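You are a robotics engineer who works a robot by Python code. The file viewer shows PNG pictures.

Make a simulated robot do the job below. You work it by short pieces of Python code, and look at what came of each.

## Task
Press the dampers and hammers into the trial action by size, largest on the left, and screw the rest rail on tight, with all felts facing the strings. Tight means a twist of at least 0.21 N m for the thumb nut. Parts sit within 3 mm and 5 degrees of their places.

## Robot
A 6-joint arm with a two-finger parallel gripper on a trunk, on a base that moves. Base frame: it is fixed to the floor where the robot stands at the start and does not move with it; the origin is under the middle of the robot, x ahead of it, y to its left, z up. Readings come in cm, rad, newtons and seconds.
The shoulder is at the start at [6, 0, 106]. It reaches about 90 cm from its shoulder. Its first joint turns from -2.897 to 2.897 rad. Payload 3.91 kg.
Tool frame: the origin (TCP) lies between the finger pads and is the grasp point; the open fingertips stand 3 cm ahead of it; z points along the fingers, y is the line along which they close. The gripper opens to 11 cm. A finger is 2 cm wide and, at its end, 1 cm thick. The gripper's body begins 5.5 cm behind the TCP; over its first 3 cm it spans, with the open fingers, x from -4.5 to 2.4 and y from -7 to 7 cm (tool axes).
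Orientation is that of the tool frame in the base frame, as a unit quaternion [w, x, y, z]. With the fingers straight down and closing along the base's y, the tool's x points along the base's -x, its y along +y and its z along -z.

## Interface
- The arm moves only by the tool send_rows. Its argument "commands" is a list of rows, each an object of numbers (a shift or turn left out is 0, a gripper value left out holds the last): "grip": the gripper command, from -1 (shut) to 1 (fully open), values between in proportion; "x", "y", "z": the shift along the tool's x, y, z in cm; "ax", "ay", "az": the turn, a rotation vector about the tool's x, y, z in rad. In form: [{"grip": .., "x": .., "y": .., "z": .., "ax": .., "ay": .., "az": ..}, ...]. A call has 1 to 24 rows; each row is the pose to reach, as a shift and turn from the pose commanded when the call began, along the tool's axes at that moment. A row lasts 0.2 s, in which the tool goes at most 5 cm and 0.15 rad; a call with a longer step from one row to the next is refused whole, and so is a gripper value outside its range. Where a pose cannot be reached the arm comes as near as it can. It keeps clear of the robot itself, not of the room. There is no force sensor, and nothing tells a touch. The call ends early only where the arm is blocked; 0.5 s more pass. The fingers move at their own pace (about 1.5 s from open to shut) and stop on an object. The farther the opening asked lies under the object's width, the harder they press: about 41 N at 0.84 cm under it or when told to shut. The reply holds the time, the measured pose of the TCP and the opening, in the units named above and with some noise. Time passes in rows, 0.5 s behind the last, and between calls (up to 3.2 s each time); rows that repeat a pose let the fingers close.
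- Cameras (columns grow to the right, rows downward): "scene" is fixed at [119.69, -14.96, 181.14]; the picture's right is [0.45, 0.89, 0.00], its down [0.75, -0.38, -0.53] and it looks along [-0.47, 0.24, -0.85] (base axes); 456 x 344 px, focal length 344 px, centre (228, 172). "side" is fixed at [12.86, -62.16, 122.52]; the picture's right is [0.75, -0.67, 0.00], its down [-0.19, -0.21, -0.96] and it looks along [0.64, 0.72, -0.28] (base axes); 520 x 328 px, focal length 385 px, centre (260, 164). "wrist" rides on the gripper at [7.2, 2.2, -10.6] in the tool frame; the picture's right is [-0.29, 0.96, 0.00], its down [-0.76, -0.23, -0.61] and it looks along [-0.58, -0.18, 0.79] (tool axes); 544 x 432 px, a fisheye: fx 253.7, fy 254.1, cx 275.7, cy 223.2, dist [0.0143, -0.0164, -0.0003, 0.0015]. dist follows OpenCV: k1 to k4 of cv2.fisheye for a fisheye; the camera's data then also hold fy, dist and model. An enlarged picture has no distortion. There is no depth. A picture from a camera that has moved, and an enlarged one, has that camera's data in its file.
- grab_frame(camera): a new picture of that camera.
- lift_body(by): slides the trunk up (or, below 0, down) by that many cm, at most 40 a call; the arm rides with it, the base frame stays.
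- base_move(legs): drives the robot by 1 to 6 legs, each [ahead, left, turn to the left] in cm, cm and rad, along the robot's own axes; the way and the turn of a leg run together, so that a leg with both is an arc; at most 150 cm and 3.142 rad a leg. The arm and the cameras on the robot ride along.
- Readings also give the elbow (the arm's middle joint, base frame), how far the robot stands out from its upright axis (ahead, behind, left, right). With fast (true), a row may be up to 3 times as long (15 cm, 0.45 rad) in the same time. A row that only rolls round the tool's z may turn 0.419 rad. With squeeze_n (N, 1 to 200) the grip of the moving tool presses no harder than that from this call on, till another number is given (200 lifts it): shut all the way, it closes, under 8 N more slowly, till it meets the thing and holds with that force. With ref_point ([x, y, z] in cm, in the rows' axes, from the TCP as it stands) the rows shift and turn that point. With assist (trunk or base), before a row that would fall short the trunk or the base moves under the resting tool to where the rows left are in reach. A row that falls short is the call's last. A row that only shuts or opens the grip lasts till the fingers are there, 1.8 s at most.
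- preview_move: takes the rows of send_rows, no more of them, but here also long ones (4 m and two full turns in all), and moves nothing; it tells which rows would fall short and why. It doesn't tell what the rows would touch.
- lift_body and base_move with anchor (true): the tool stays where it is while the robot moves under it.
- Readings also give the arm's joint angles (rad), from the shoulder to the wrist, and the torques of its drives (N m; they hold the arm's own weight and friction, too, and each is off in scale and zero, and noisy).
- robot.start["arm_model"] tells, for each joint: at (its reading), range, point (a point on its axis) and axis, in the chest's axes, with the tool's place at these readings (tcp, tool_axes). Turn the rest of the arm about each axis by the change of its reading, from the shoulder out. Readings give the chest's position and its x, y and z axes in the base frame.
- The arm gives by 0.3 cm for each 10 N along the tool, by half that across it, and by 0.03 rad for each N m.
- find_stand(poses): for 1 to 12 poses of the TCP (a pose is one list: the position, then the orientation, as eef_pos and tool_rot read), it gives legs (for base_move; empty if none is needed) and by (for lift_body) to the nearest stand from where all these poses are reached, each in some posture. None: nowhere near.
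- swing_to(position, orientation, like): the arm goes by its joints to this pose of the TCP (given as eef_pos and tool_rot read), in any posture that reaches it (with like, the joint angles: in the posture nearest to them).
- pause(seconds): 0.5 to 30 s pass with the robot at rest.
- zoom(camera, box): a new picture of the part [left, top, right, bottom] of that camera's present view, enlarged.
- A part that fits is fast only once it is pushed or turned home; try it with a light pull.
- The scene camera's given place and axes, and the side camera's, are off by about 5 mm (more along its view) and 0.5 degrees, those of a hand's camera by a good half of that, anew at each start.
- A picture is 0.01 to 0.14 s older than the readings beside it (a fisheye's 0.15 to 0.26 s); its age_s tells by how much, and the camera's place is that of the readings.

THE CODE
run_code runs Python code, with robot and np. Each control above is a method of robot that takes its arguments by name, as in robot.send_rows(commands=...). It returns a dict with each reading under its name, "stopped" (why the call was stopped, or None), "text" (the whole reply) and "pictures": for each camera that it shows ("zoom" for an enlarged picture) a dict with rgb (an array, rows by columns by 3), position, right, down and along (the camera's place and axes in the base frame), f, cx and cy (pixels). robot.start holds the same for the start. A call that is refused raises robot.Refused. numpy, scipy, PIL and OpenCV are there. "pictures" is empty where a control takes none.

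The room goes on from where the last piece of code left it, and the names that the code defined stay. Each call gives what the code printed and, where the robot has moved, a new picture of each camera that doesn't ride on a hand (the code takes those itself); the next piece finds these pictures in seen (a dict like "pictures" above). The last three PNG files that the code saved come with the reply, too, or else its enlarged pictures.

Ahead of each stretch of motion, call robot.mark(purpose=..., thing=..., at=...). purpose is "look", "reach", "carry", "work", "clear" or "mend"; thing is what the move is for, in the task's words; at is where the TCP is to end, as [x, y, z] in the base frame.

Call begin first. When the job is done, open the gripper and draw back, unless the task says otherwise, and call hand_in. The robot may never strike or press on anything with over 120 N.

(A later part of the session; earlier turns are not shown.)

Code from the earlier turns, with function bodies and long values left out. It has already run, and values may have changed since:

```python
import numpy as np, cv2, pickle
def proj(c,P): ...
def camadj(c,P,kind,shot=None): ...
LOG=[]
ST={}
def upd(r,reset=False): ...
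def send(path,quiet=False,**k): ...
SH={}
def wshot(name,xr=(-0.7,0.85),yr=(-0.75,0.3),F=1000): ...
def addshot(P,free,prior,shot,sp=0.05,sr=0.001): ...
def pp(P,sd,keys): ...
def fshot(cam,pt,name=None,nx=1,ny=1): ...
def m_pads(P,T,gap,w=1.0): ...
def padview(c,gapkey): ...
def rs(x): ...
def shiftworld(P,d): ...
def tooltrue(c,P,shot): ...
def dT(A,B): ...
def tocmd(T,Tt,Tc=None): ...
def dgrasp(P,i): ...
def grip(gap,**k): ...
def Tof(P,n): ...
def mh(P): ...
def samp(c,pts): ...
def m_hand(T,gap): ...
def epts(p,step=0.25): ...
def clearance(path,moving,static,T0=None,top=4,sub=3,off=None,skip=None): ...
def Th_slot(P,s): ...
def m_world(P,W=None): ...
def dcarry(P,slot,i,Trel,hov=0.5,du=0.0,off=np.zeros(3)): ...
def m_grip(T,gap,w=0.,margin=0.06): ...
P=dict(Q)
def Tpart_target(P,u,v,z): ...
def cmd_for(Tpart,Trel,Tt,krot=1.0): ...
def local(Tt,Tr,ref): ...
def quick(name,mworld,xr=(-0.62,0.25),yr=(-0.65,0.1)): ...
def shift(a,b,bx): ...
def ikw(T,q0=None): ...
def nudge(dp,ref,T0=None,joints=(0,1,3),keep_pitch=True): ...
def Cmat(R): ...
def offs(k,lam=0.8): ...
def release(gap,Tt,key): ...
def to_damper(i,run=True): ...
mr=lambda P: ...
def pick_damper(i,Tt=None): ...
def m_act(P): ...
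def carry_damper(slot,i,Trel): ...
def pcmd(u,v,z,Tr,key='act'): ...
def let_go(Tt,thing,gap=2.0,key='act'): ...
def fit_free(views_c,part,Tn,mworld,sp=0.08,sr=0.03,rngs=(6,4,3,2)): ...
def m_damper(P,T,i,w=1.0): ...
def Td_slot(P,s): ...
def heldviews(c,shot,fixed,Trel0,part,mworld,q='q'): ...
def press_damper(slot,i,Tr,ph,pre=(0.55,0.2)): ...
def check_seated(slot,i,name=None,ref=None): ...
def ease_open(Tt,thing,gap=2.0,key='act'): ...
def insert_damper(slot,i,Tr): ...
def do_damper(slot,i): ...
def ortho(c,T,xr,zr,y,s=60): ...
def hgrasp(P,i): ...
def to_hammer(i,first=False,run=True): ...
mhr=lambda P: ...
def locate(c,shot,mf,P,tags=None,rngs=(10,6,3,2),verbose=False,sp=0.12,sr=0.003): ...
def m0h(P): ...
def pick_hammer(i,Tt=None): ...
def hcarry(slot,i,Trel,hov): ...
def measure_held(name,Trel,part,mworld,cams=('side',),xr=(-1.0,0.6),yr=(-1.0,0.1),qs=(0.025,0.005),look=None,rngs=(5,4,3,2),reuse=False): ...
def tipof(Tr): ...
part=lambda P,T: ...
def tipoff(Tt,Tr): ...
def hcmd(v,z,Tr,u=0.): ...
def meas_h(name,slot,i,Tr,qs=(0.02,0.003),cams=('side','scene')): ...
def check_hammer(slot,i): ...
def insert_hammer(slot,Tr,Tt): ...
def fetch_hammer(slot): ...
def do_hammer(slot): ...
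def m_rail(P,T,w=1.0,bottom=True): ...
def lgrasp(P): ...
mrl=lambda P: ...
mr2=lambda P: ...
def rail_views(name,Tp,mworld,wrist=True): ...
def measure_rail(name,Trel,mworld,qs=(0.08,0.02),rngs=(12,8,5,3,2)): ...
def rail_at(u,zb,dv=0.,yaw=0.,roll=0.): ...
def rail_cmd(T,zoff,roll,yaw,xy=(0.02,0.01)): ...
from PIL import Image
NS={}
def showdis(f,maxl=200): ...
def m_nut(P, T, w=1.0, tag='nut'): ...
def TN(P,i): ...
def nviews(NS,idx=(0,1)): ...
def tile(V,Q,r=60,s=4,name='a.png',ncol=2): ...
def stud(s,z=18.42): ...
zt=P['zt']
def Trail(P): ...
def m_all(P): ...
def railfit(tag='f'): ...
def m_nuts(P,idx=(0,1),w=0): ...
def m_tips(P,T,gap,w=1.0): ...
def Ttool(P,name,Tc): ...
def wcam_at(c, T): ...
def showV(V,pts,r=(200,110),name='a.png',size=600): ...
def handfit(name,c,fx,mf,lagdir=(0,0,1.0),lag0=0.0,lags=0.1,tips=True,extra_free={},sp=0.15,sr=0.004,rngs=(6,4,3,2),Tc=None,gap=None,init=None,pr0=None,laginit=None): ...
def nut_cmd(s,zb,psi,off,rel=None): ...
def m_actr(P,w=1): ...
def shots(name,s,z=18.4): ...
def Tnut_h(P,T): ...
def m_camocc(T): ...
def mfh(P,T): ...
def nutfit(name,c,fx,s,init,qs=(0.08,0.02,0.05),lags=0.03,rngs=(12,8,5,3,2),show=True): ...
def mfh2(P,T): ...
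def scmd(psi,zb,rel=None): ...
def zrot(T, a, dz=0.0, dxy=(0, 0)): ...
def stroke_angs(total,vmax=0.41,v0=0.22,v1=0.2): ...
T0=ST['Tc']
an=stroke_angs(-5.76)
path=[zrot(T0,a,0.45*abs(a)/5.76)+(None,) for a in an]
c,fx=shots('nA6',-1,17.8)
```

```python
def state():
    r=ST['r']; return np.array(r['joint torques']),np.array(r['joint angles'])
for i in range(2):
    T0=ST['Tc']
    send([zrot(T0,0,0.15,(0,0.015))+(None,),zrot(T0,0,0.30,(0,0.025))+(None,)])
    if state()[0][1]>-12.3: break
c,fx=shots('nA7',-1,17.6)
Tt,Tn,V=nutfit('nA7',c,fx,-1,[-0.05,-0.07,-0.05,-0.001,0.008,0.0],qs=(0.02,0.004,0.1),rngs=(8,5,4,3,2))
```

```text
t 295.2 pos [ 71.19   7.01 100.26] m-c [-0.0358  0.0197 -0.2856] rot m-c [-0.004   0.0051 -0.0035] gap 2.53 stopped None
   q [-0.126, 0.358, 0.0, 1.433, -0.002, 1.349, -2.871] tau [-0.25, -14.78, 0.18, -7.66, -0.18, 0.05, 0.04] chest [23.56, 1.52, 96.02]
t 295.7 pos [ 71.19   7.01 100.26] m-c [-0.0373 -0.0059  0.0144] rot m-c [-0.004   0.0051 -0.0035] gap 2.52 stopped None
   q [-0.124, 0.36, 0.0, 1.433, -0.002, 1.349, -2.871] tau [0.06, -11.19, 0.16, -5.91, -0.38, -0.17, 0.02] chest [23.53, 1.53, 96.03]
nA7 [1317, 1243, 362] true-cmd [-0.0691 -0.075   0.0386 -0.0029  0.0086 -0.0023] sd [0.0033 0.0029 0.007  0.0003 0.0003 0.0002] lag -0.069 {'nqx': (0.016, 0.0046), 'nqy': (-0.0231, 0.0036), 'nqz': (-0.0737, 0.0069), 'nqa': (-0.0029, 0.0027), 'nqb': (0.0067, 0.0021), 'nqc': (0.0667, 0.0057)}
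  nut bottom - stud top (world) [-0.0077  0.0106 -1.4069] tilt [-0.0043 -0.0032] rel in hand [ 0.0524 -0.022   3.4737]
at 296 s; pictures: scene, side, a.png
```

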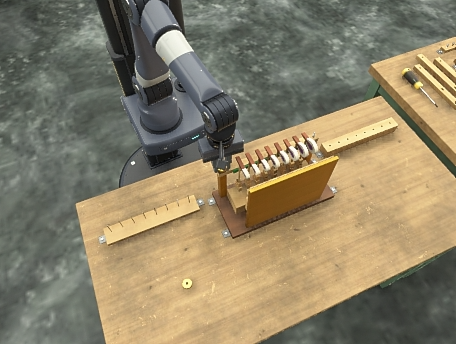

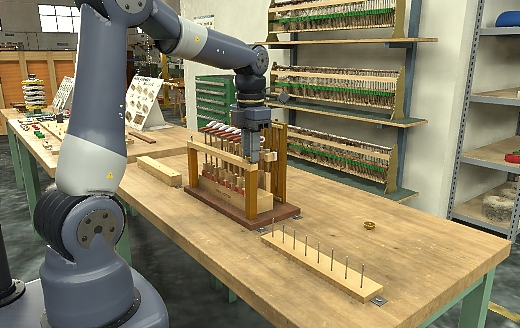

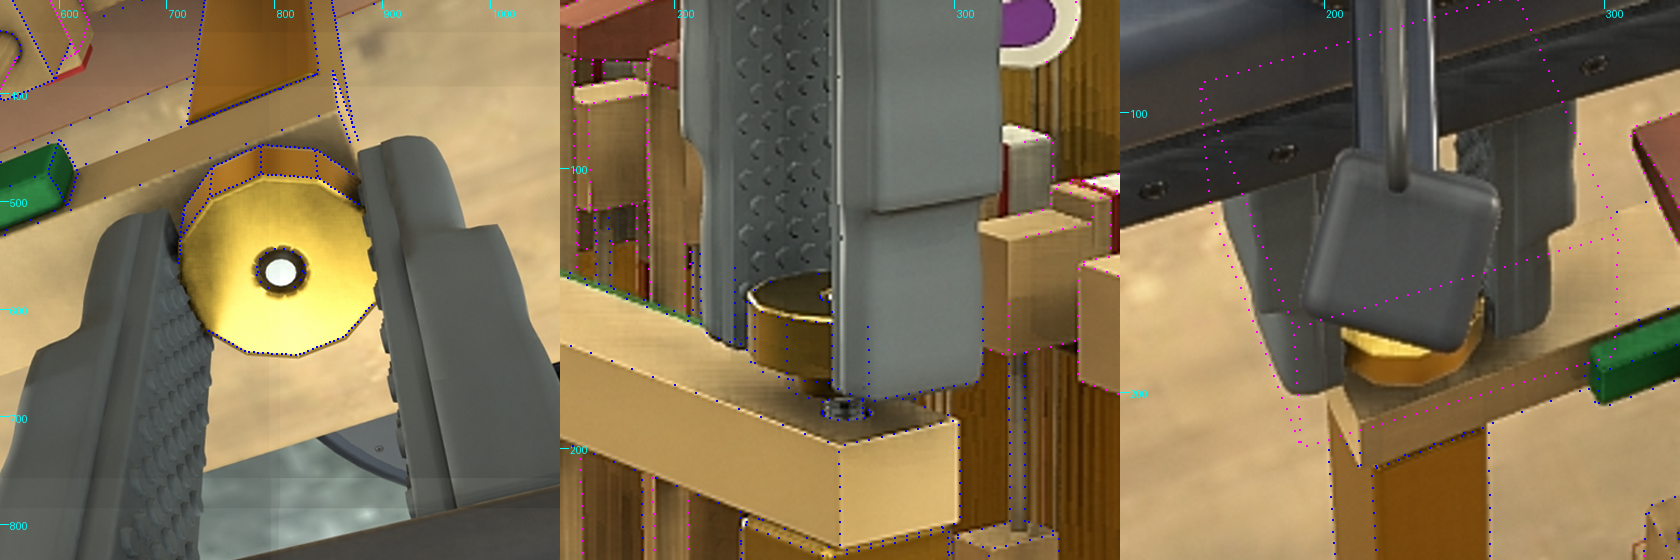

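```python
T0=ST['Tc']
an=stroke_angs(3.14)
send([zrot(T0,a,0.0)+(None,) for a in an])
c,fx=shots('nA8',-1,17.6)
Tt,Tn,V=nutfit('nA8',c,fx,-1,[-0.05,-0.07,-0.08,-0.001,0.008,0.0],qs=(0.02,0.004,0.1),rngs=(8,5,4,3,2))
```

```text
t 297.9 pos [ 71.36   6.95 100.31] m-c [ 0.1327 -0.0659  0.0644] rot m-c [-0.0021  0.003   0.0009] gap 2.52 stopped None
   q [-0.122, 0.36, 0.0, 1.433, 0.0, 1.346, 0.262] tau [0.4, -12.32, 0.26, -5.02, -0.46, 0.77, 0.04] chest [23.56, 1.53, 96.02]
nA8 [646, 1259, 433] true-cmd [ 0.0985 -0.0961 -0.075   0.0007  0.0179  0.011 ] sd [0.0036 0.0041 0.0072 0.0004 0.0004 0.0003] lag -0.041 {'nqx': (-0.0068, 0.0043), 'nqy': (-0.021, 0.0038), 'nqz': (0.035, 0.0067), 'nqa': (-0.0102, 0.0025), 'nqb': (0.0008, 0.0019), 'nqc': (0.0717, 0.0056)}
  nut bottom - stud top (world) [-0.0034 -0.0249 -1.4104] tilt [0.015  0.0089] rel in hand [ 0.0752 -0.0214  3.365 ]
at 298 s; pictures: scene, side, a.png
```

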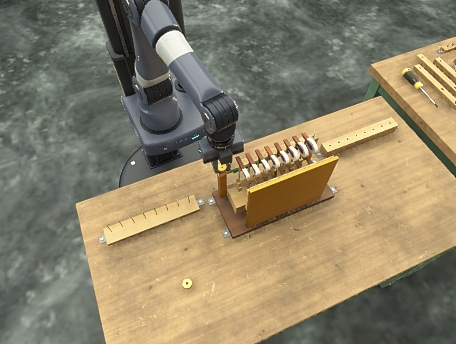

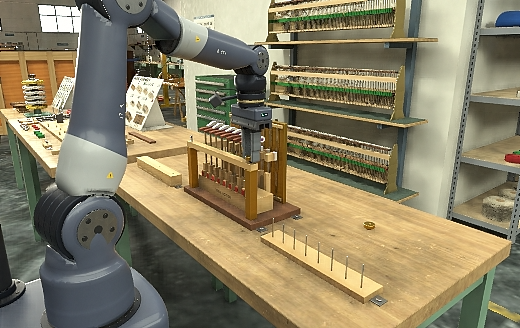

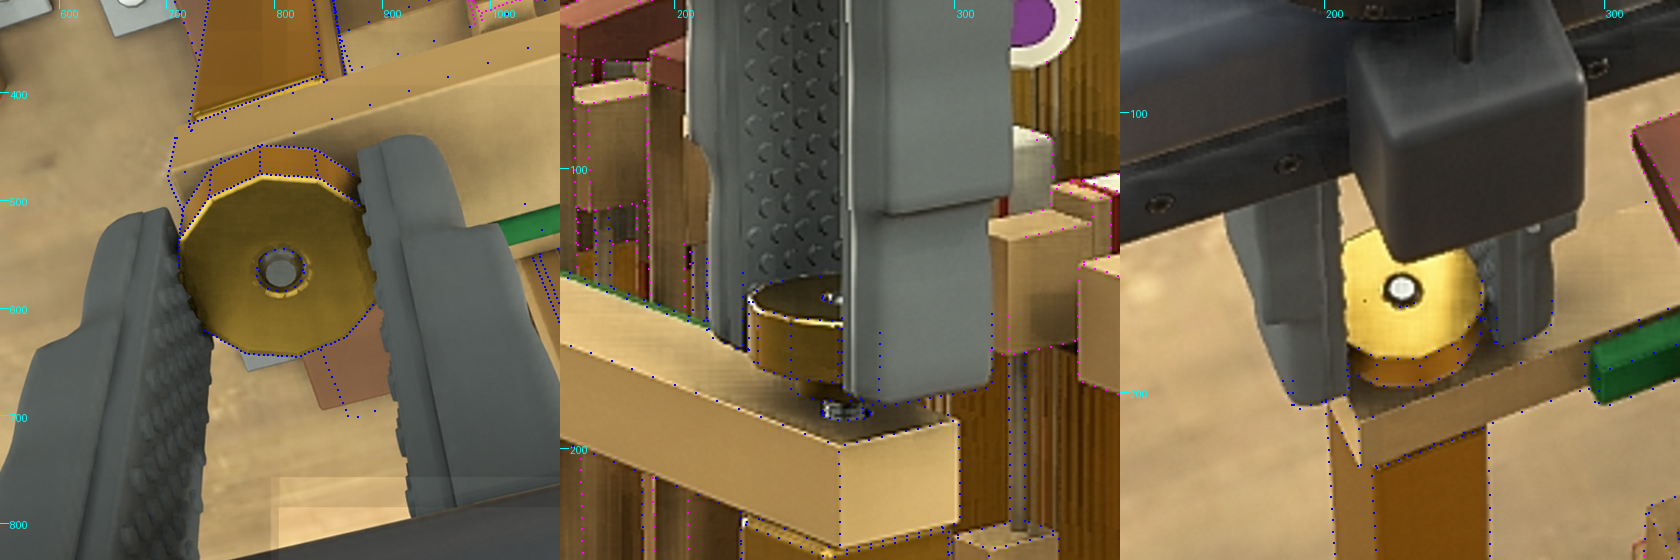

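```python
from scipy import ndimage as ndi
def nutprof(f,s,dl=(-0.75,-0.35),zs=np.arange(16.3,19.3,0.005)):
    # brightness along vertical lines on the nut's near side, against height
    cc=camadj(f,P,'sd'); ax=stud(s,0); v=ax[:2]-cc['position'][:2]; v/=np.linalg.norm(v); rt=np.array([v[1],-v[0]])
    g=f['rgb'].astype(float)
    out=[]
    for l in np.linspace(dl[0],dl[1],9):
        d=np.sqrt(1.36**2-l*l); xy=ax[:2]+rt*l-v*d
        pts=np.c_[np.full(len(zs),xy[0]),np.full(len(zs),xy[1]),zt+zs]
        uv=np.array(proj(cc,pts))[:,:2]
        out.append(np.stack([ndi.map_coordinates(g[...,k],[uv[:,1]-0.5,uv[:,0]-0.5],order=3,mode='nearest') for k in range(3)],-1))
    return zs,np.mean(out,0)
def nuttop(f,s,zg,dl=(-0.75,-0.35),win=0.25):
    zs,pr=nutprof(f,s,dl); y=pr[:,:2].mean(1); m=np.abs(zs-zg)<win
    i=np.argmax(np.where(m,y,-1)); k=np.abs(zs-zs[i])<0.09; w=np.clip(y[k]-(y[i]+y[k].min())/2,0,None)
    return float((zs[k]*w).sum()/w.sum())
for n,zg in (('nA3',19.65),('nA6',18.75),('nA7',18.33),('nA8',18.28)):
    if zg<19.1: print(n,nuttop(SH[n+'side'],-1,zg))
print(P['railtop'])
```

```text
nA6 18.798388274822617
nA7 18.39058508097415
nA8 18.338594648389414
16.590184552327955
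at 298 s; pictures: none, as the robot has not moved
```

```python
PIT=0.1
def turn(total,dxy=(0,0),feed=True,**k):
    T0=ST['Tc']; an=stroke_angs(total,**k); dxy=np.array(dxy,float)
    return [zrot(T0,a,PIT*a/(2*np.pi) if feed else 0.0,(0,0))+(None,) for a in an]
def regrip(back,dz=0.0,dxy=(0,0),gap=3.4):
    T0=ST['Tc']; an=stroke_angs(-back); dxy=np.array(dxy,float)
    p=[(T0[0],T0[1],gap)]
    for j,a in enumerate(an):
        # small side and height corrections go into the first, slow row
        p.append(zrot(T0,a,dz,dxy)+(None,))
    if dz or dxy.any(): p.insert(1,zrot(T0,-0.08,dz,dxy)+(None,))
    p.append((p[-1][0],p[-1][1],0.0))
    return p
def nutz(name,s,zg):
    f=fshot('side',stud(s,17.6),name); return nuttop(f,s,zg),f
send(turn(2.62))
z,f=nutz('nA9',-1,18.3); print('top',z)
pth=regrip(5.76,dz=-0.05,dxy=(0.05,-0.02))
send(pth,squeeze_n=25)
z,f=nutz('nA10',-1,18.3); print('top',z)
send(turn(5.76))
z,f=nutz('nA11',-1,18.2); print('top',z)
c,fx=shots('nA11',-1,17.6)
P['nqz']=-0.03
Tt,Tn,V=nutfit('nA11',c,fx,-1,[-0.05,-0.05,-0.15,-0.001,0.008,0.008],qs=(0.05,0.004,0.2),rngs=(8,5,4,3,2))
```

```text
t 299.8 pos [ 71.23   7.04 100.3 ] m-c [0.0025 0.024  0.0961] rot m-c [-0.0028  0.0089  0.0039] gap 2.52 stopped None
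   q [-0.124, 0.363, 0.0, 1.431, -0.002, 1.351, 2.88] tau [-1.08, -12.32, 0.19, -6.79, -0.09, -0.29, 0.03] chest [23.51, 1.51, 96.02]
top 18.299426877790953
t 304.8 pos [ 71.28   7.13 100.31] m-c [0.0028 0.1341 0.0561] rot m-c [-0.0061  0.0033 -0.0015] gap 2.66 stopped None
   q [-0.126, 0.361, 0.0, 1.435, -0.003, 1.346, -2.873] tau [0.23, -12.65, 0.05, -7.22, -0.38, 0.18, -0.03] chest [23.54, 1.53, 96.02]
top 18.29821970244126
t 308.4 pos [ 71.28   6.99 100.11] m-c [ 0.0023 -0.0061 -0.0522] rot m-c [-0.0043  0.0066 -0.0024] gap 2.66 stopped None
   q [-0.122, 0.363, 0.0, 1.436, 0.0, 1.344, 2.887] tau [0.03, -13.43, 0.17, -6.14, -0.5, 0.03, 0.02] chest [23.54, 1.53, 96.02]
top 18.206194825922083
nA11 [596, 1250, 399] true-cmd [-0.0419 -0.0853 -0.171   0.0008  0.0143  0.0161] sd [0.0045 0.0046 0.006  0.0005 0.0006 0.0006] lag 0.059 {'nqx': (0.0462, 0.0046), 'nqy': (-0.0232, 0.0036), 'nqz': (0.0439, 0.0067), 'nqa': (0.0005, 0.0025), 'nqb': (0.0063, 0.002), 'nqc': (0.0792, 0.0042)}
  nut bottom - stud top (world) [ 0.0088  0.0052 -1.5821] tilt [ 0.0034 -0.0073] rel in hand [ 0.0222 -0.0197  3.3561]
at 308 s; pictures: scene, side, a.png
```

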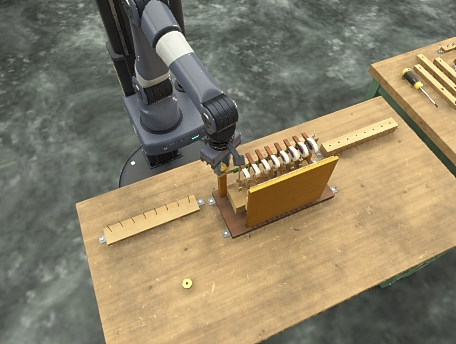

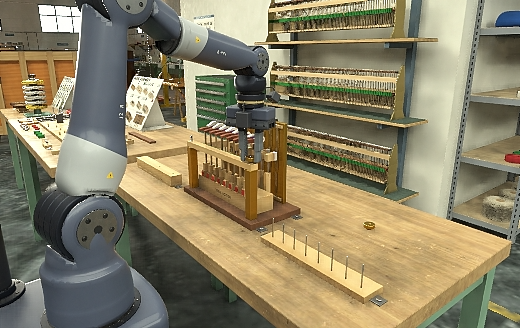

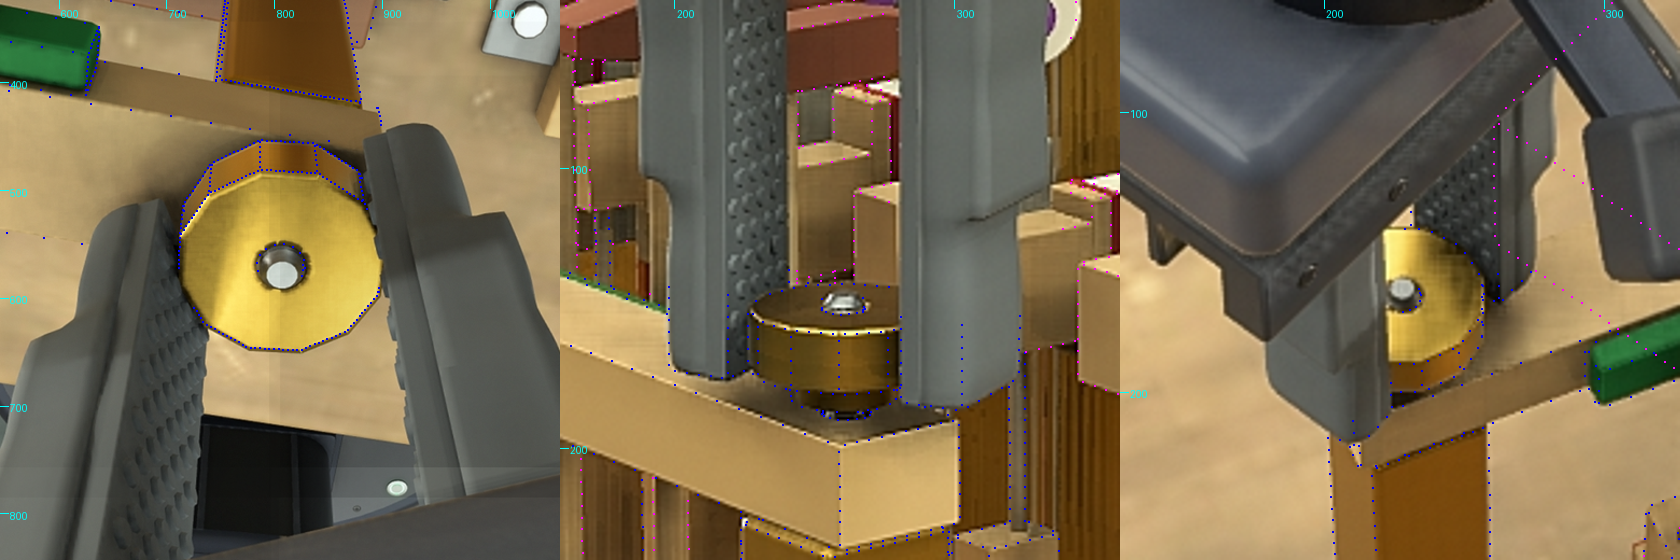

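```python
def nutprof(f,s,dl=(-0.75,-0.35),zs=np.arange(16.3,19.3,0.005)):
    cc=camadj(f,P,'sd'); ax=stud(s,0) if np.ndim(s)==0 else np.array(s); v=ax[:2]-cc['position'][:2]; v/=np.linalg.norm(v); rt=np.array([v[1],-v[0]])
    g=f['rgb'].astype(float); out=[]
    for l in np.linspace(dl[0],dl[1],9):
        d=np.sqrt(1.36**2-l*l); xy=ax[:2]+rt*l-v*d
        pts=np.c_[np.full(len(zs),xy[0]),np.full(len(zs),xy[1]),zt+zs]
        uv=np.array(proj(cc,pts))[:,:2]
        out.append(np.stack([ndi.map_coordinates(g[...,k],[uv[:,1]-0.5,uv[:,0]-0.5],order=3,mode='nearest') for k in range(3)],-1))
    return zs,np.mean(out,0)
f0=NS[(0,'side')]
zs,pr=nutprof(f0,TN(P,0)[1],dl=(-0.3,0.3),zs=np.arange(-0.4,1.7,0.04))
print('table nut'); print(np.c_[zs,pr].round(2)[::1].tolist())
f=SH['nA11side']
zs,pr=nutprof(f,-1,dl=(-0.3,0.3),zs=np.arange(16.2,18.5,0.04))
print('stud nut'); print(np.c_[zs,pr].round(2).tolist())
h,w=f['rgb'].shape[:2]
Image.fromarray(f['rgb']).crop((w//2-50,h//2-35,w//2+50,h//2+45)).resize((1000,800),Image.LANCZOS).save('a.png')
```

```text
table nut
[[-0.4, 207.07, 175.25, 118.54], [-0.36, 202.11, 170.71, 115.29], [-0.32, 198.03, 167.38, 112.73], [-0.28, 189.77, 159.75, 106.01], [-0.24, 185.54, 156.04, 103.53], [-0.2, 179.75, 151.2, 100.15], [-0.16, 172.36, 144.7, 95.53], [-0.12, 163.76, 136.69, 90.24], [-0.08, 152.18, 126.06, 83.19], [-0.04, 140.79, 116.62, 77.92], [-0.0, 126.19, 104.33, 70.2], [0.04, 102.96, 83.8, 53.5], [0.08, 94.21, 77.21, 50.36], [0.12, 86.64, 71.16, 46.63], [0.16, 80.59, 66.1, 42.71], [0.2, 83.86, 69.49, 46.53], [0.24, 75.11, 60.04, 36.35], [0.28, 44.83, 28.4, 4.2], [0.32, 49.25, 31.2, 2.73], [0.36, 53.06, 32.64, 2.2], [0.4, 45.76, 20.22, -2.44], [0.44, 104.51, 70.01, 26.38], [0.48, 141.23, 98.34, 33.74], [0.52, 135.48, 88.16, 17.87], [0.56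, 145.96, 96.41, 21.89], [0.6, 147.95, 97.07, 20.6], [0.64, 150.97, 99.08, 21.17], [0.68, 153.54, 101.04, 21.65], [0.72, 156.13, 103.16, 22.67], [0.76, 158.41, 105.3, 23.55], [0.8, 159.7, 106.09, 23.01], [0.84, 162.25, 107.85, 23.13], [0.88, 164.66, 109.36, 23.69], [0.92, 166.97, 110.67, 23.73], [0.96, 172.09, 114.93, 26.55], [1.0, 171.95, 114.68, 25.31], [1.04, 170.85, 113.66, 24.15], [1.08, 170.13, 113.24, 24.34], [1.12, 169.07, 112.6, 24.26], [1.16, 168.26, 111.83, 23.74], [1.2, 169.55, 114.62, 27.32], [1.24, 146.57, 94.43, 6.01], [1.28, 171.37, 135.96, 44.21], [1.32, 260.49, 256.17, 169.63], [1.36, 221.29, 203.48, 115.69], [1.4, 132.48, 103.11, 21.61], [1.44, 140.81, 111.52, 39.89], [1.48, 148.96, 119.06, 50.18], [1.52, 146.08, 116.62, 48.12], [1.56, 147.08, 117.66, 49.32], [1.6, 147.32, 117.92, 49.34], [1.64, 147.67, 117.76, 48.93], [1.68, 148.96, 118.91, 50.03]]
stud nut
[[16.2, 188.05, 153.0, 89.5], [16.24, 187.92, 152.43, 89.03], [16.28, 187.6, 152.56, 89.23], [16.32, 186.58, 151.83, 88.36], [16.36, 185.41, 150.57, 88.0], [16.4, 183.79, 149.55, 87.01], [16.44, 180.41, 146.01, 83.32], [16.48, 186.7, 152.99, 90.43], [16.52, 201.44, 169.86, 109.3], [16.56, 178.54, 150.27, 96.15], [16.6, 135.56, 110.8, 64.31], [16.64, 126.63, 105.0, 64.86], [16.68, 114.11, 94.7, 58.97], [16.72, 107.57, 89.4, 56.59], [16.76, 102.46, 85.46, 54.77], [16.8, 92.53, 76.61, 47.38], [16.84, 98.16, 83.34, 56.26], [16.88, 80.59, 68.97, 49.18], [16.92, 37.57, 31.35, 21.68], [16.96, 57.75, 53.97, 43.29], [17.0, 45.72, 39.71, 29.55], [17.04, 44.34, 32.28, 10.07], [17.08, 53.8, 38.51, 10.38], [17.12, 51.95, 36.14, 5.92], [17.16, 52.14, 36.41, 6.51], [17.2, 49.09, 33.88, 4.55], [17.24, 51.92, 35.43, 5.15], [17.28, 45.18, 25.72, -0.79], [17.32, 91.33, 65.52, 22.83], [17.36, 113.61, 82.98, 28.13], [17.4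, 114.4, 81.83, 24.21], [17.44, 116.21, 83.55, 24.5], [17.48, 113.74, 81.12, 22.73], [17.52, 112.9, 80.74, 22.57], [17.56, 112.83, 80.87, 22.97], [17.6, 112.46, 80.8, 23.31], [17.64, 111.65, 79.68, 21.96], [17.68, 114.1, 81.18, 22.82], [17.72, 117.63, 84.4, 25.11], [17.76, 115.73, 82.32, 23.12], [17.8, 114.77, 81.88, 23.23], [17.84, 114.44, 81.73, 23.43], [17.88, 113.74, 81.26, 23.38], [17.92, 112.48, 80.48, 23.08], [17.96, 111.72, 80.28, 23.26], [18.0, 110.89, 79.79, 23.14], [18.04, 108.59, 77.67, 20.61], [18.08, 111.61, 80.38, 20.52], [18.12, 94.02, 63.77, 1.22], [18.16, 178.78, 157.54, 71.6], [18.2, 258.28, 255.96, 173.38], [18.24, 105.38, 88.14, 30.37], [18.28, 69.63, 46.24, 4.3], [18.32, 93.44, 70.18, 34.38], [18.36, 88.67, 64.68, 31.52], [18.4, 93.01, 69.62, 35.74], [18.44, 81.37, 59.5, 26.62], [18.48, 118.13, 101.02, 72.5]]
at 308 s; pictures: a.png
```

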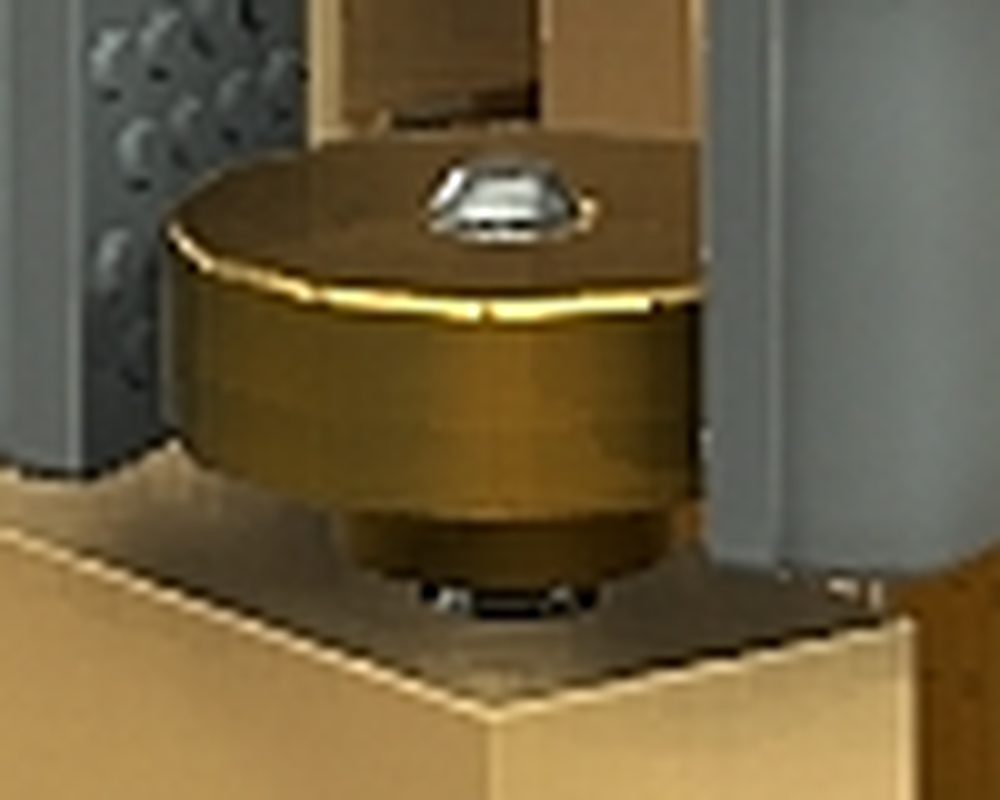

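```python
for i in range(2):
    send(regrip(5.76),squeeze_n=25,quiet=True); g=ST['gap']; t0=state()[0][6]
    send(turn(5.76))
    z,f=nutz('nA%d'%(12+i),-1,18.11-0.09*i); print('gap',g,'tau before',t0,'top',z)
    if abs(state()[0][6])>0.15: break
h,w=f['rgb'].shape[:2]
Image.fromarray(f['rgb']).crop((w//2-50,h//2-35,w//2+50,h//2+45)).resize((1000,800),Image.LANCZOS).save('a.png')
zs,pr=nutprof(f,-1,dl=(-0.3,0.3),zs=np.arange(16.5,17.3,0.04)); print(np.c_[zs,pr[:,0]].round(2).tolist())
```

```text
t 317.5 pos [71.22  7.04 99.95] m-c [-0.0581  0.0438 -0.1206] rot m-c [-0.0004  0.0074 -0.0063] gap 2.7 stopped None
   q [-0.122, 0.365, 0.0, 1.438, 0.0, 1.34, 2.89] tau [1.68, -14.14, 0.16, -8.11, -1.18, -0.11, 0.08] chest [23.53, 1.57, 96.02]
gap 2.7 tau before -0.03 top 18.11421192553028
t 325.9 pos [71.48  6.99 99.93] m-c [ 0.2014 -0.0064 -0.0489] rot m-c [ 0.0007  0.0015 -0.0024] gap 2.51 stopped None
   q [-0.122, 0.363, 0.0, 1.442, 0.003, 1.333, 2.885] tau [1.32, -14.73, 0.01, -6.54, -1.1, 0.66, 0.03] chest [23.57, 1.56, 96.02]
gap 2.52 tau before -0.05 top 18.02544092626981
[[16.5, 201.13], [16.54, 200.49], [16.58, 135.85], [16.62, 106.53], [16.66, 103.56], [16.7, 102.85], [16.74, 105.01], [16.78, 100.83], [16.82, 98.2], [16.86, 48.47], [16.9, 49.64], [16.94, 55.7], [16.98, 53.59], [17.02, 52.54], [17.06, 51.28], [17.1, 44.87], [17.14, 83.15], [17.18, 114.1], [17.22, 106.47], [17.26, 113.8], [17.3, 110.86]]
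at 326 s; pictures: scene, side, a.png
```

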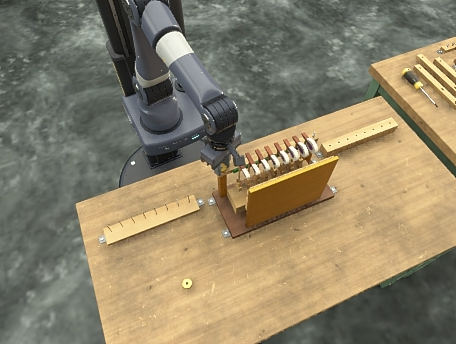

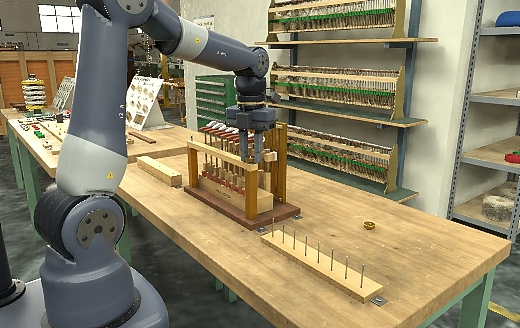

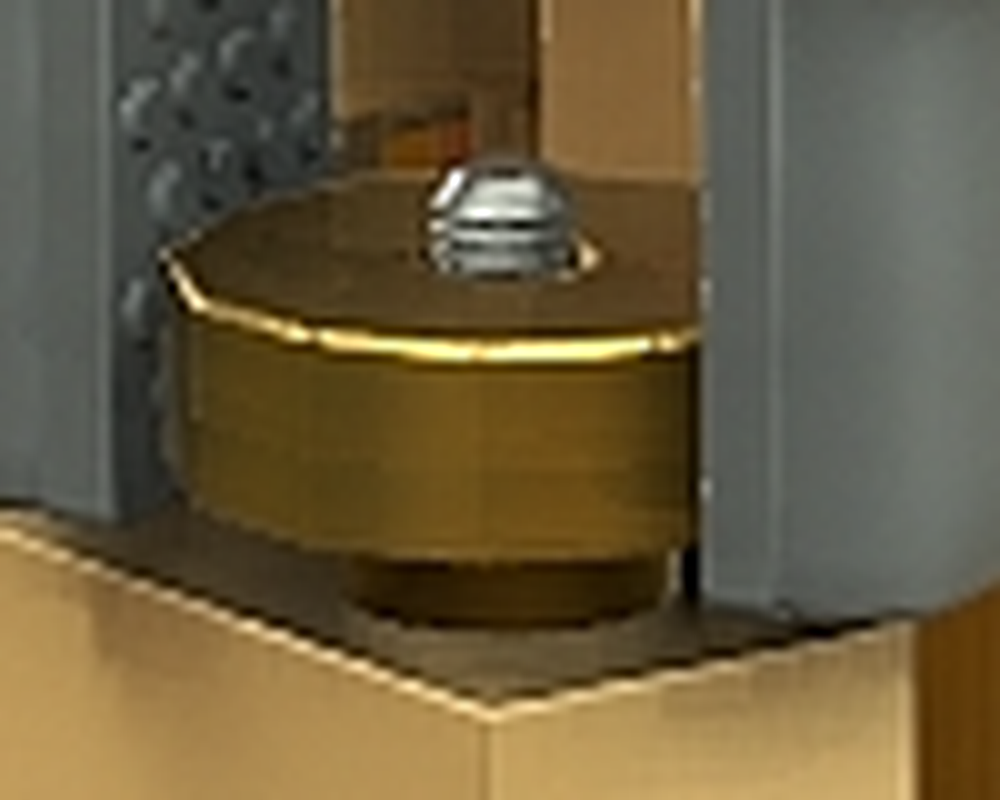

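```python
send(regrip(5.76),squeeze_n=16)
TL=[]; tot=0.0
def step(a,n=None):
    global tot
    T0=ST['Tc']
    an=stroke_angs(a) if a>0.5 else (np.array([0.55,1.0])*a if a>0.12 else np.array([a]))
    send([zrot(T0,x,PIT*x/(2*np.pi))+(None,) for x in an],quiet=True); tot+=a
    tq,q=state(); TL.append((tot,tq[6],q[6],ST['gap'])); print('turned %.2f tau7 %.2f q7 %.3f gap %.2f'%TL[-1],tq[:6])
    return tq[6]
t=step(1.4)
while abs(t)<0.14 and tot<5.2:
    t=step(0.4)
z,f=nutz('nA14',-1,17.98); print(z)
c=wshot('nA14w',(-0.35,0.35),(-0.4,0.25),1200)
Image.fromarray(c['rgb']).save('a.png')
```

```text
t 330.6 pos [ 71.35   6.97 100.02] m-c [ 0.0714 -0.0264  0.0411] rot m-c [-0.0001  0.0029  0.0005] gap 2.7 stopped None
   q [-0.12, 0.363, 0.0, 1.44, 0.005, 1.335, -2.883] tau [1.15, -13.86, 0.07, -6.27, -0.71, 0.28, 0.01] chest [23.55, 1.55, 96.02]
turned 1.40 tau7 0.02 q7 -1.475 gap 2.70 [  0.29 -12.93   0.26  -6.88  -0.47   0.2 ]
turned 1.80 tau7 -0.06 q7 -1.075 gap 2.53 [ -1.56 -12.65  -0.08  -7.37   0.03  -0.27]
turned 2.20 tau7 0.15 q7 -0.677 gap 2.53 [  0.22 -13.52   0.24  -6.66  -0.45  -0.11]
17.994873078367306
at 334 s; pictures: scene, side, a.png
```

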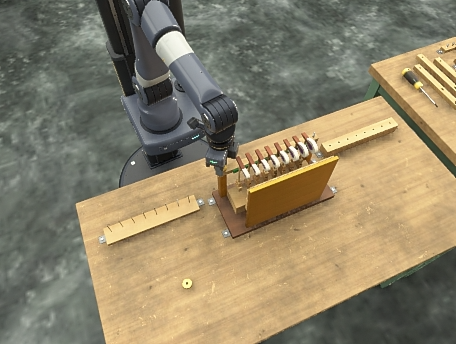

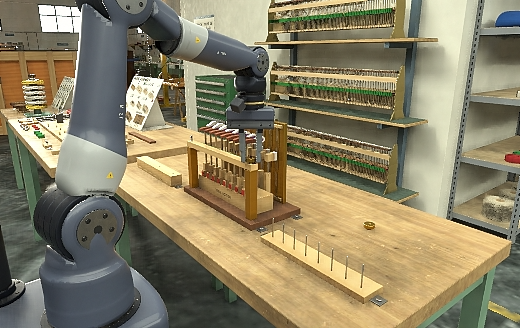

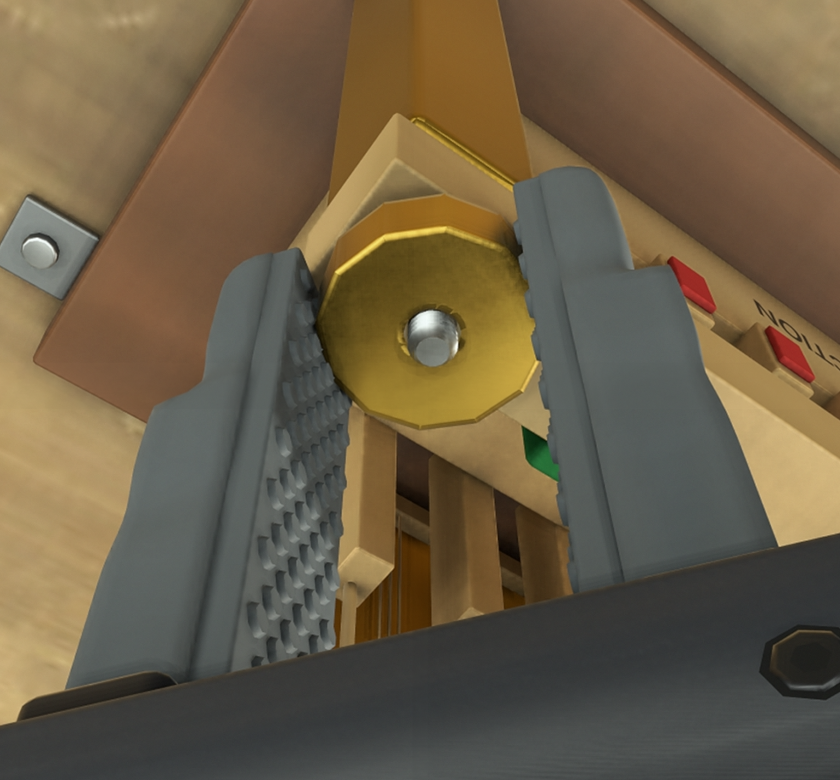

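```python
def avg_tau(n=3):
    v=[state()[0][6]]
    for i in range(n):
        r=robot.pause(seconds=0.5); upd(r); v.append(r['joint torques'][6])
    print('   tau7',v,'mean %.3f'%np.mean(v)); return np.mean(v)
fr=[l['joint torques'][6] for l in LOG if 'joint torques' in l]
print('free readings: n',len(fr),'mean %.3f sd %.3f'%(np.mean(fr[:-1]),np.std(fr[:-1])), 'median', np.median(fr))
avg_tau(2)
step(0.15); avg_tau(2)
c=wshot('nA15w',(-0.35,0.35),(-0.4,0.25),1200)
Image.fromarray(np.hstack([SH['nA14w']['rgb'][150:480,280:600],c['rgb'][150:480,280:600]])).resize((1280,660),Image.LANCZOS).save('a.png')
```

```text
free readings: n 146 mean 0.030 sd 0.041 median 0.04
   tau7 [np.float64(0.15), 0.04, 0.02] mean 0.070
turned 2.35 tau7 0.18 q7 -0.532 gap 2.53 [  0.38 -13.77   0.16  -6.51  -0.46  -0.03]
   tau7 [np.float64(0.18), 0.1, 0.09] mean 0.123
at 337 s; pictures: scene, side, a.png
```

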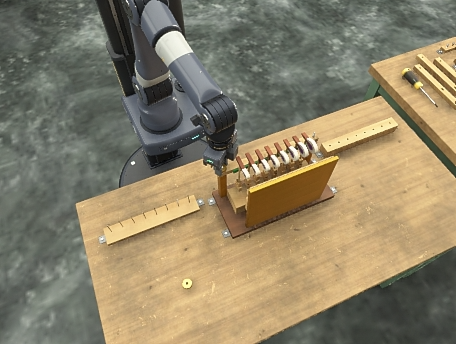

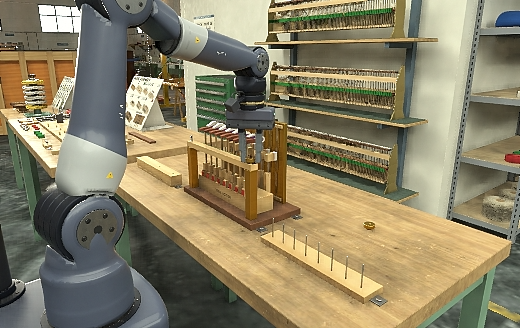

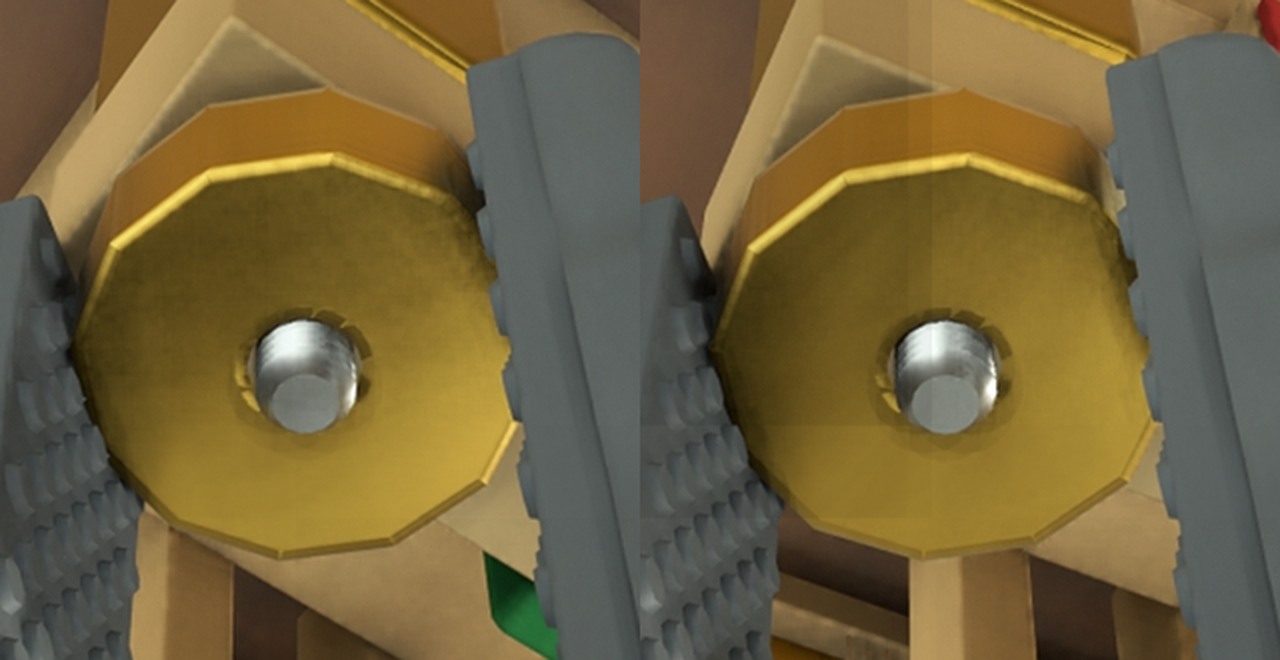

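```python
def step(a,**k):
    global tot
    T0=ST['Tc']
    an=stroke_angs(a) if a>0.5 else (np.array([0.55,1.0])*a if a>0.12 else np.array([a]))
    send([zrot(T0,x,PIT*x/(2*np.pi))+(None,) for x in an],quiet=True,**k); tot+=a
    tq,q=state(); TL.append((tot,tq[6],q[6],ST['gap'])); print('turned %.2f tau7 %.2f q7 %.3f gap %.2f'%TL[-1],tq[:6])
    return tq[6]
def nutyaw(name):
    # angle of the nut's corners in the wrist picture, relative to the hand (mod 30 degrees)
    c=wshot(name,(-0.35,0.35),(-0.4,0.25),1200); return c
step(0.2,squeeze_n=30); avg_tau(1)
c1=nutyaw('nA16w')
Image.fromarray(np.hstack([SH['nA15w']['rgb'][150:480,280:600],c1['rgb'][150:480,280:600]])).resize((1280,660),Image.LANCZOS).save('a.png')
```

```text
turned 2.55 tau7 0.21 q7 -0.332 gap 2.53 [  0.14 -12.41   0.12  -7.8   -0.38  -0.55]
   tau7 [np.float64(0.21), -0.01] mean 0.100
at 338 s; pictures: scene, side, a.png
```

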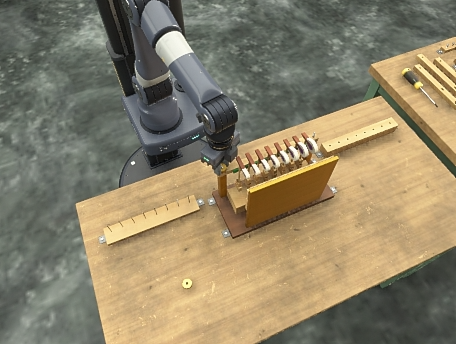

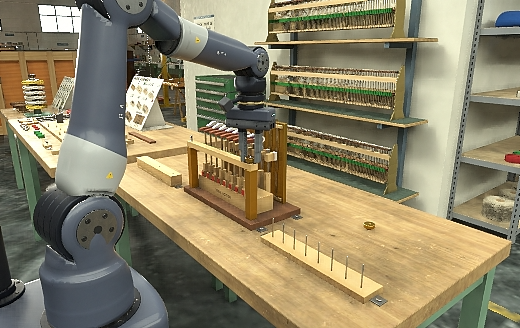

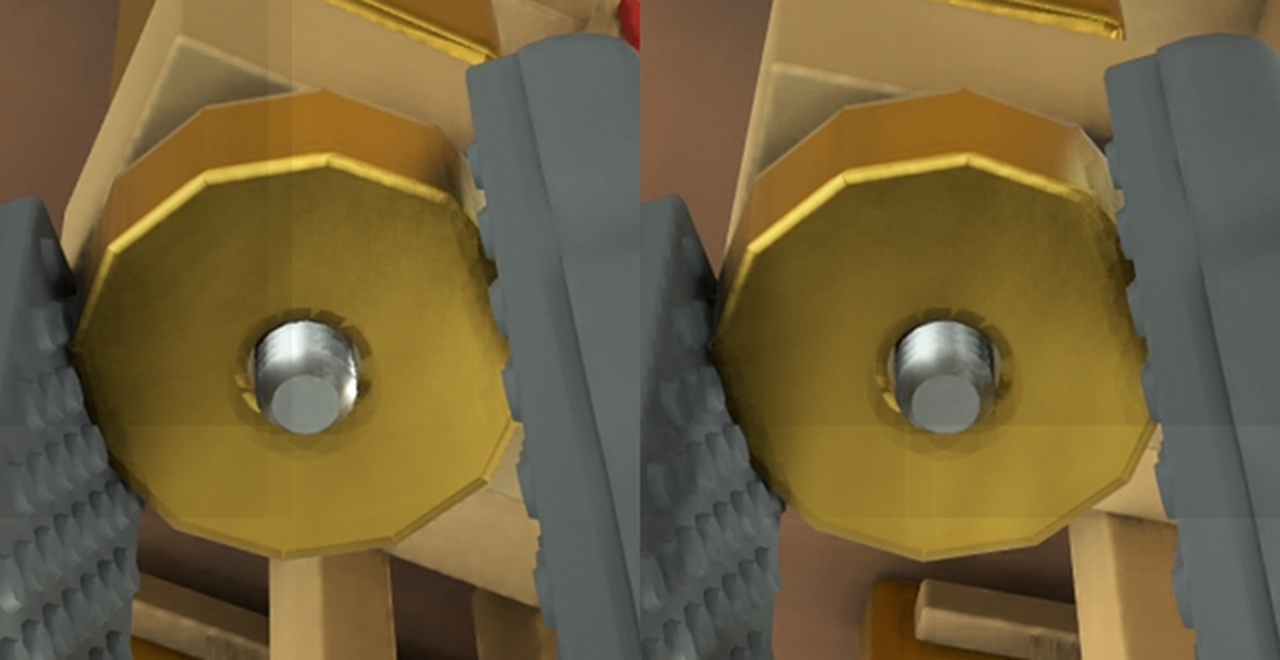

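```python
t=step(0.3)
if t<0.29: t=step(0.25)
c2=nutyaw('nA17w')
z,f=nutz('nA17',-1,17.98); print(z)
Image.fromarray(np.hstack([c1['rgb'][150:480,280:600],c2['rgb'][150:480,280:600]])).resize((1280,660),Image.LANCZOS).save('a.png')
```

```text
turned 2.85 tau7 0.23 q7 -0.037 gap 2.53 [ -0.08 -12.66   0.07  -7.59  -0.4   -0.64]
turned 3.10 tau7 0.23 q7 0.215 gap 2.53 [  0.95 -12.95  -0.02  -7.33  -0.68  -0.4 ]
17.987159519225234
at 339 s; pictures: scene, side, a.png
```

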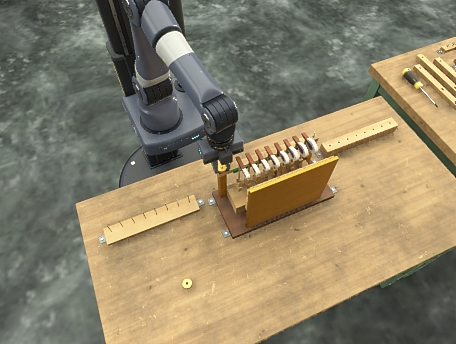

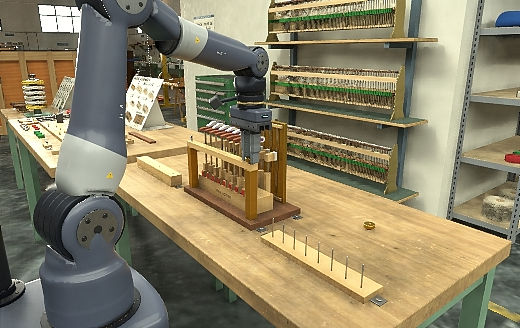

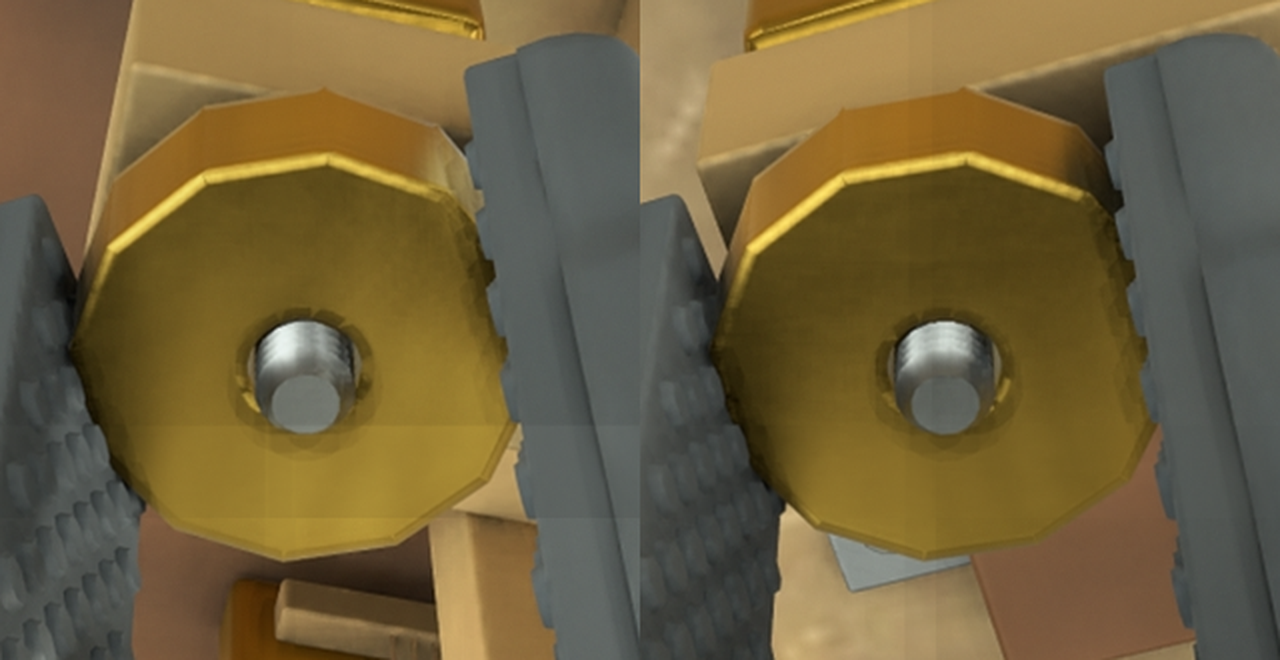

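```python
t=step(0.35)
if 0.2<t<0.3: t=step(0.35)
c3=nutyaw('nA18w')
z,f=nutz('nA18',-1,17.98); print(z)
Image.fromarray(np.hstack([c2['rgb'][150:480,280:600],c3['rgb'][150:480,280:600]])).resize((1280,660),Image.LANCZOS).save('a.png')
print([(round(a,2),b,round(q+2.883-a,3)) for a,b,q,g in TL])
```

```text
turned 3.45 tau7 0.28 q7 0.565 gap 2.53 [  1.95 -13.11   0.11  -6.84  -1.08  -0.09]
turned 3.80 tau7 0.24 q7 0.915 gap 2.53 [  2.18 -13.45   0.18  -7.06  -1.56  -0.5 ]
18.28710415022097
[(1.4, np.float64(0.02), np.float64(0.008)), (1.8, np.float64(-0.06), np.float64(0.008)), (2.2, np.float64(0.15), np.float64(0.006)), (2.35, np.float64(0.18), np.float64(0.001)), (2.55, np.float64(0.21), np.float64(0.001)), (2.85, np.float64(0.23), np.float64(-0.004)), (3.1, np.float64(0.23), np.float64(-0.002)), (3.45, np.float64(0.28), np.float64(-0.002)), (3.8, np.float64(0.24), np.float64(-0.002))]
at 341 s; pictures: scene, side, a.png
```

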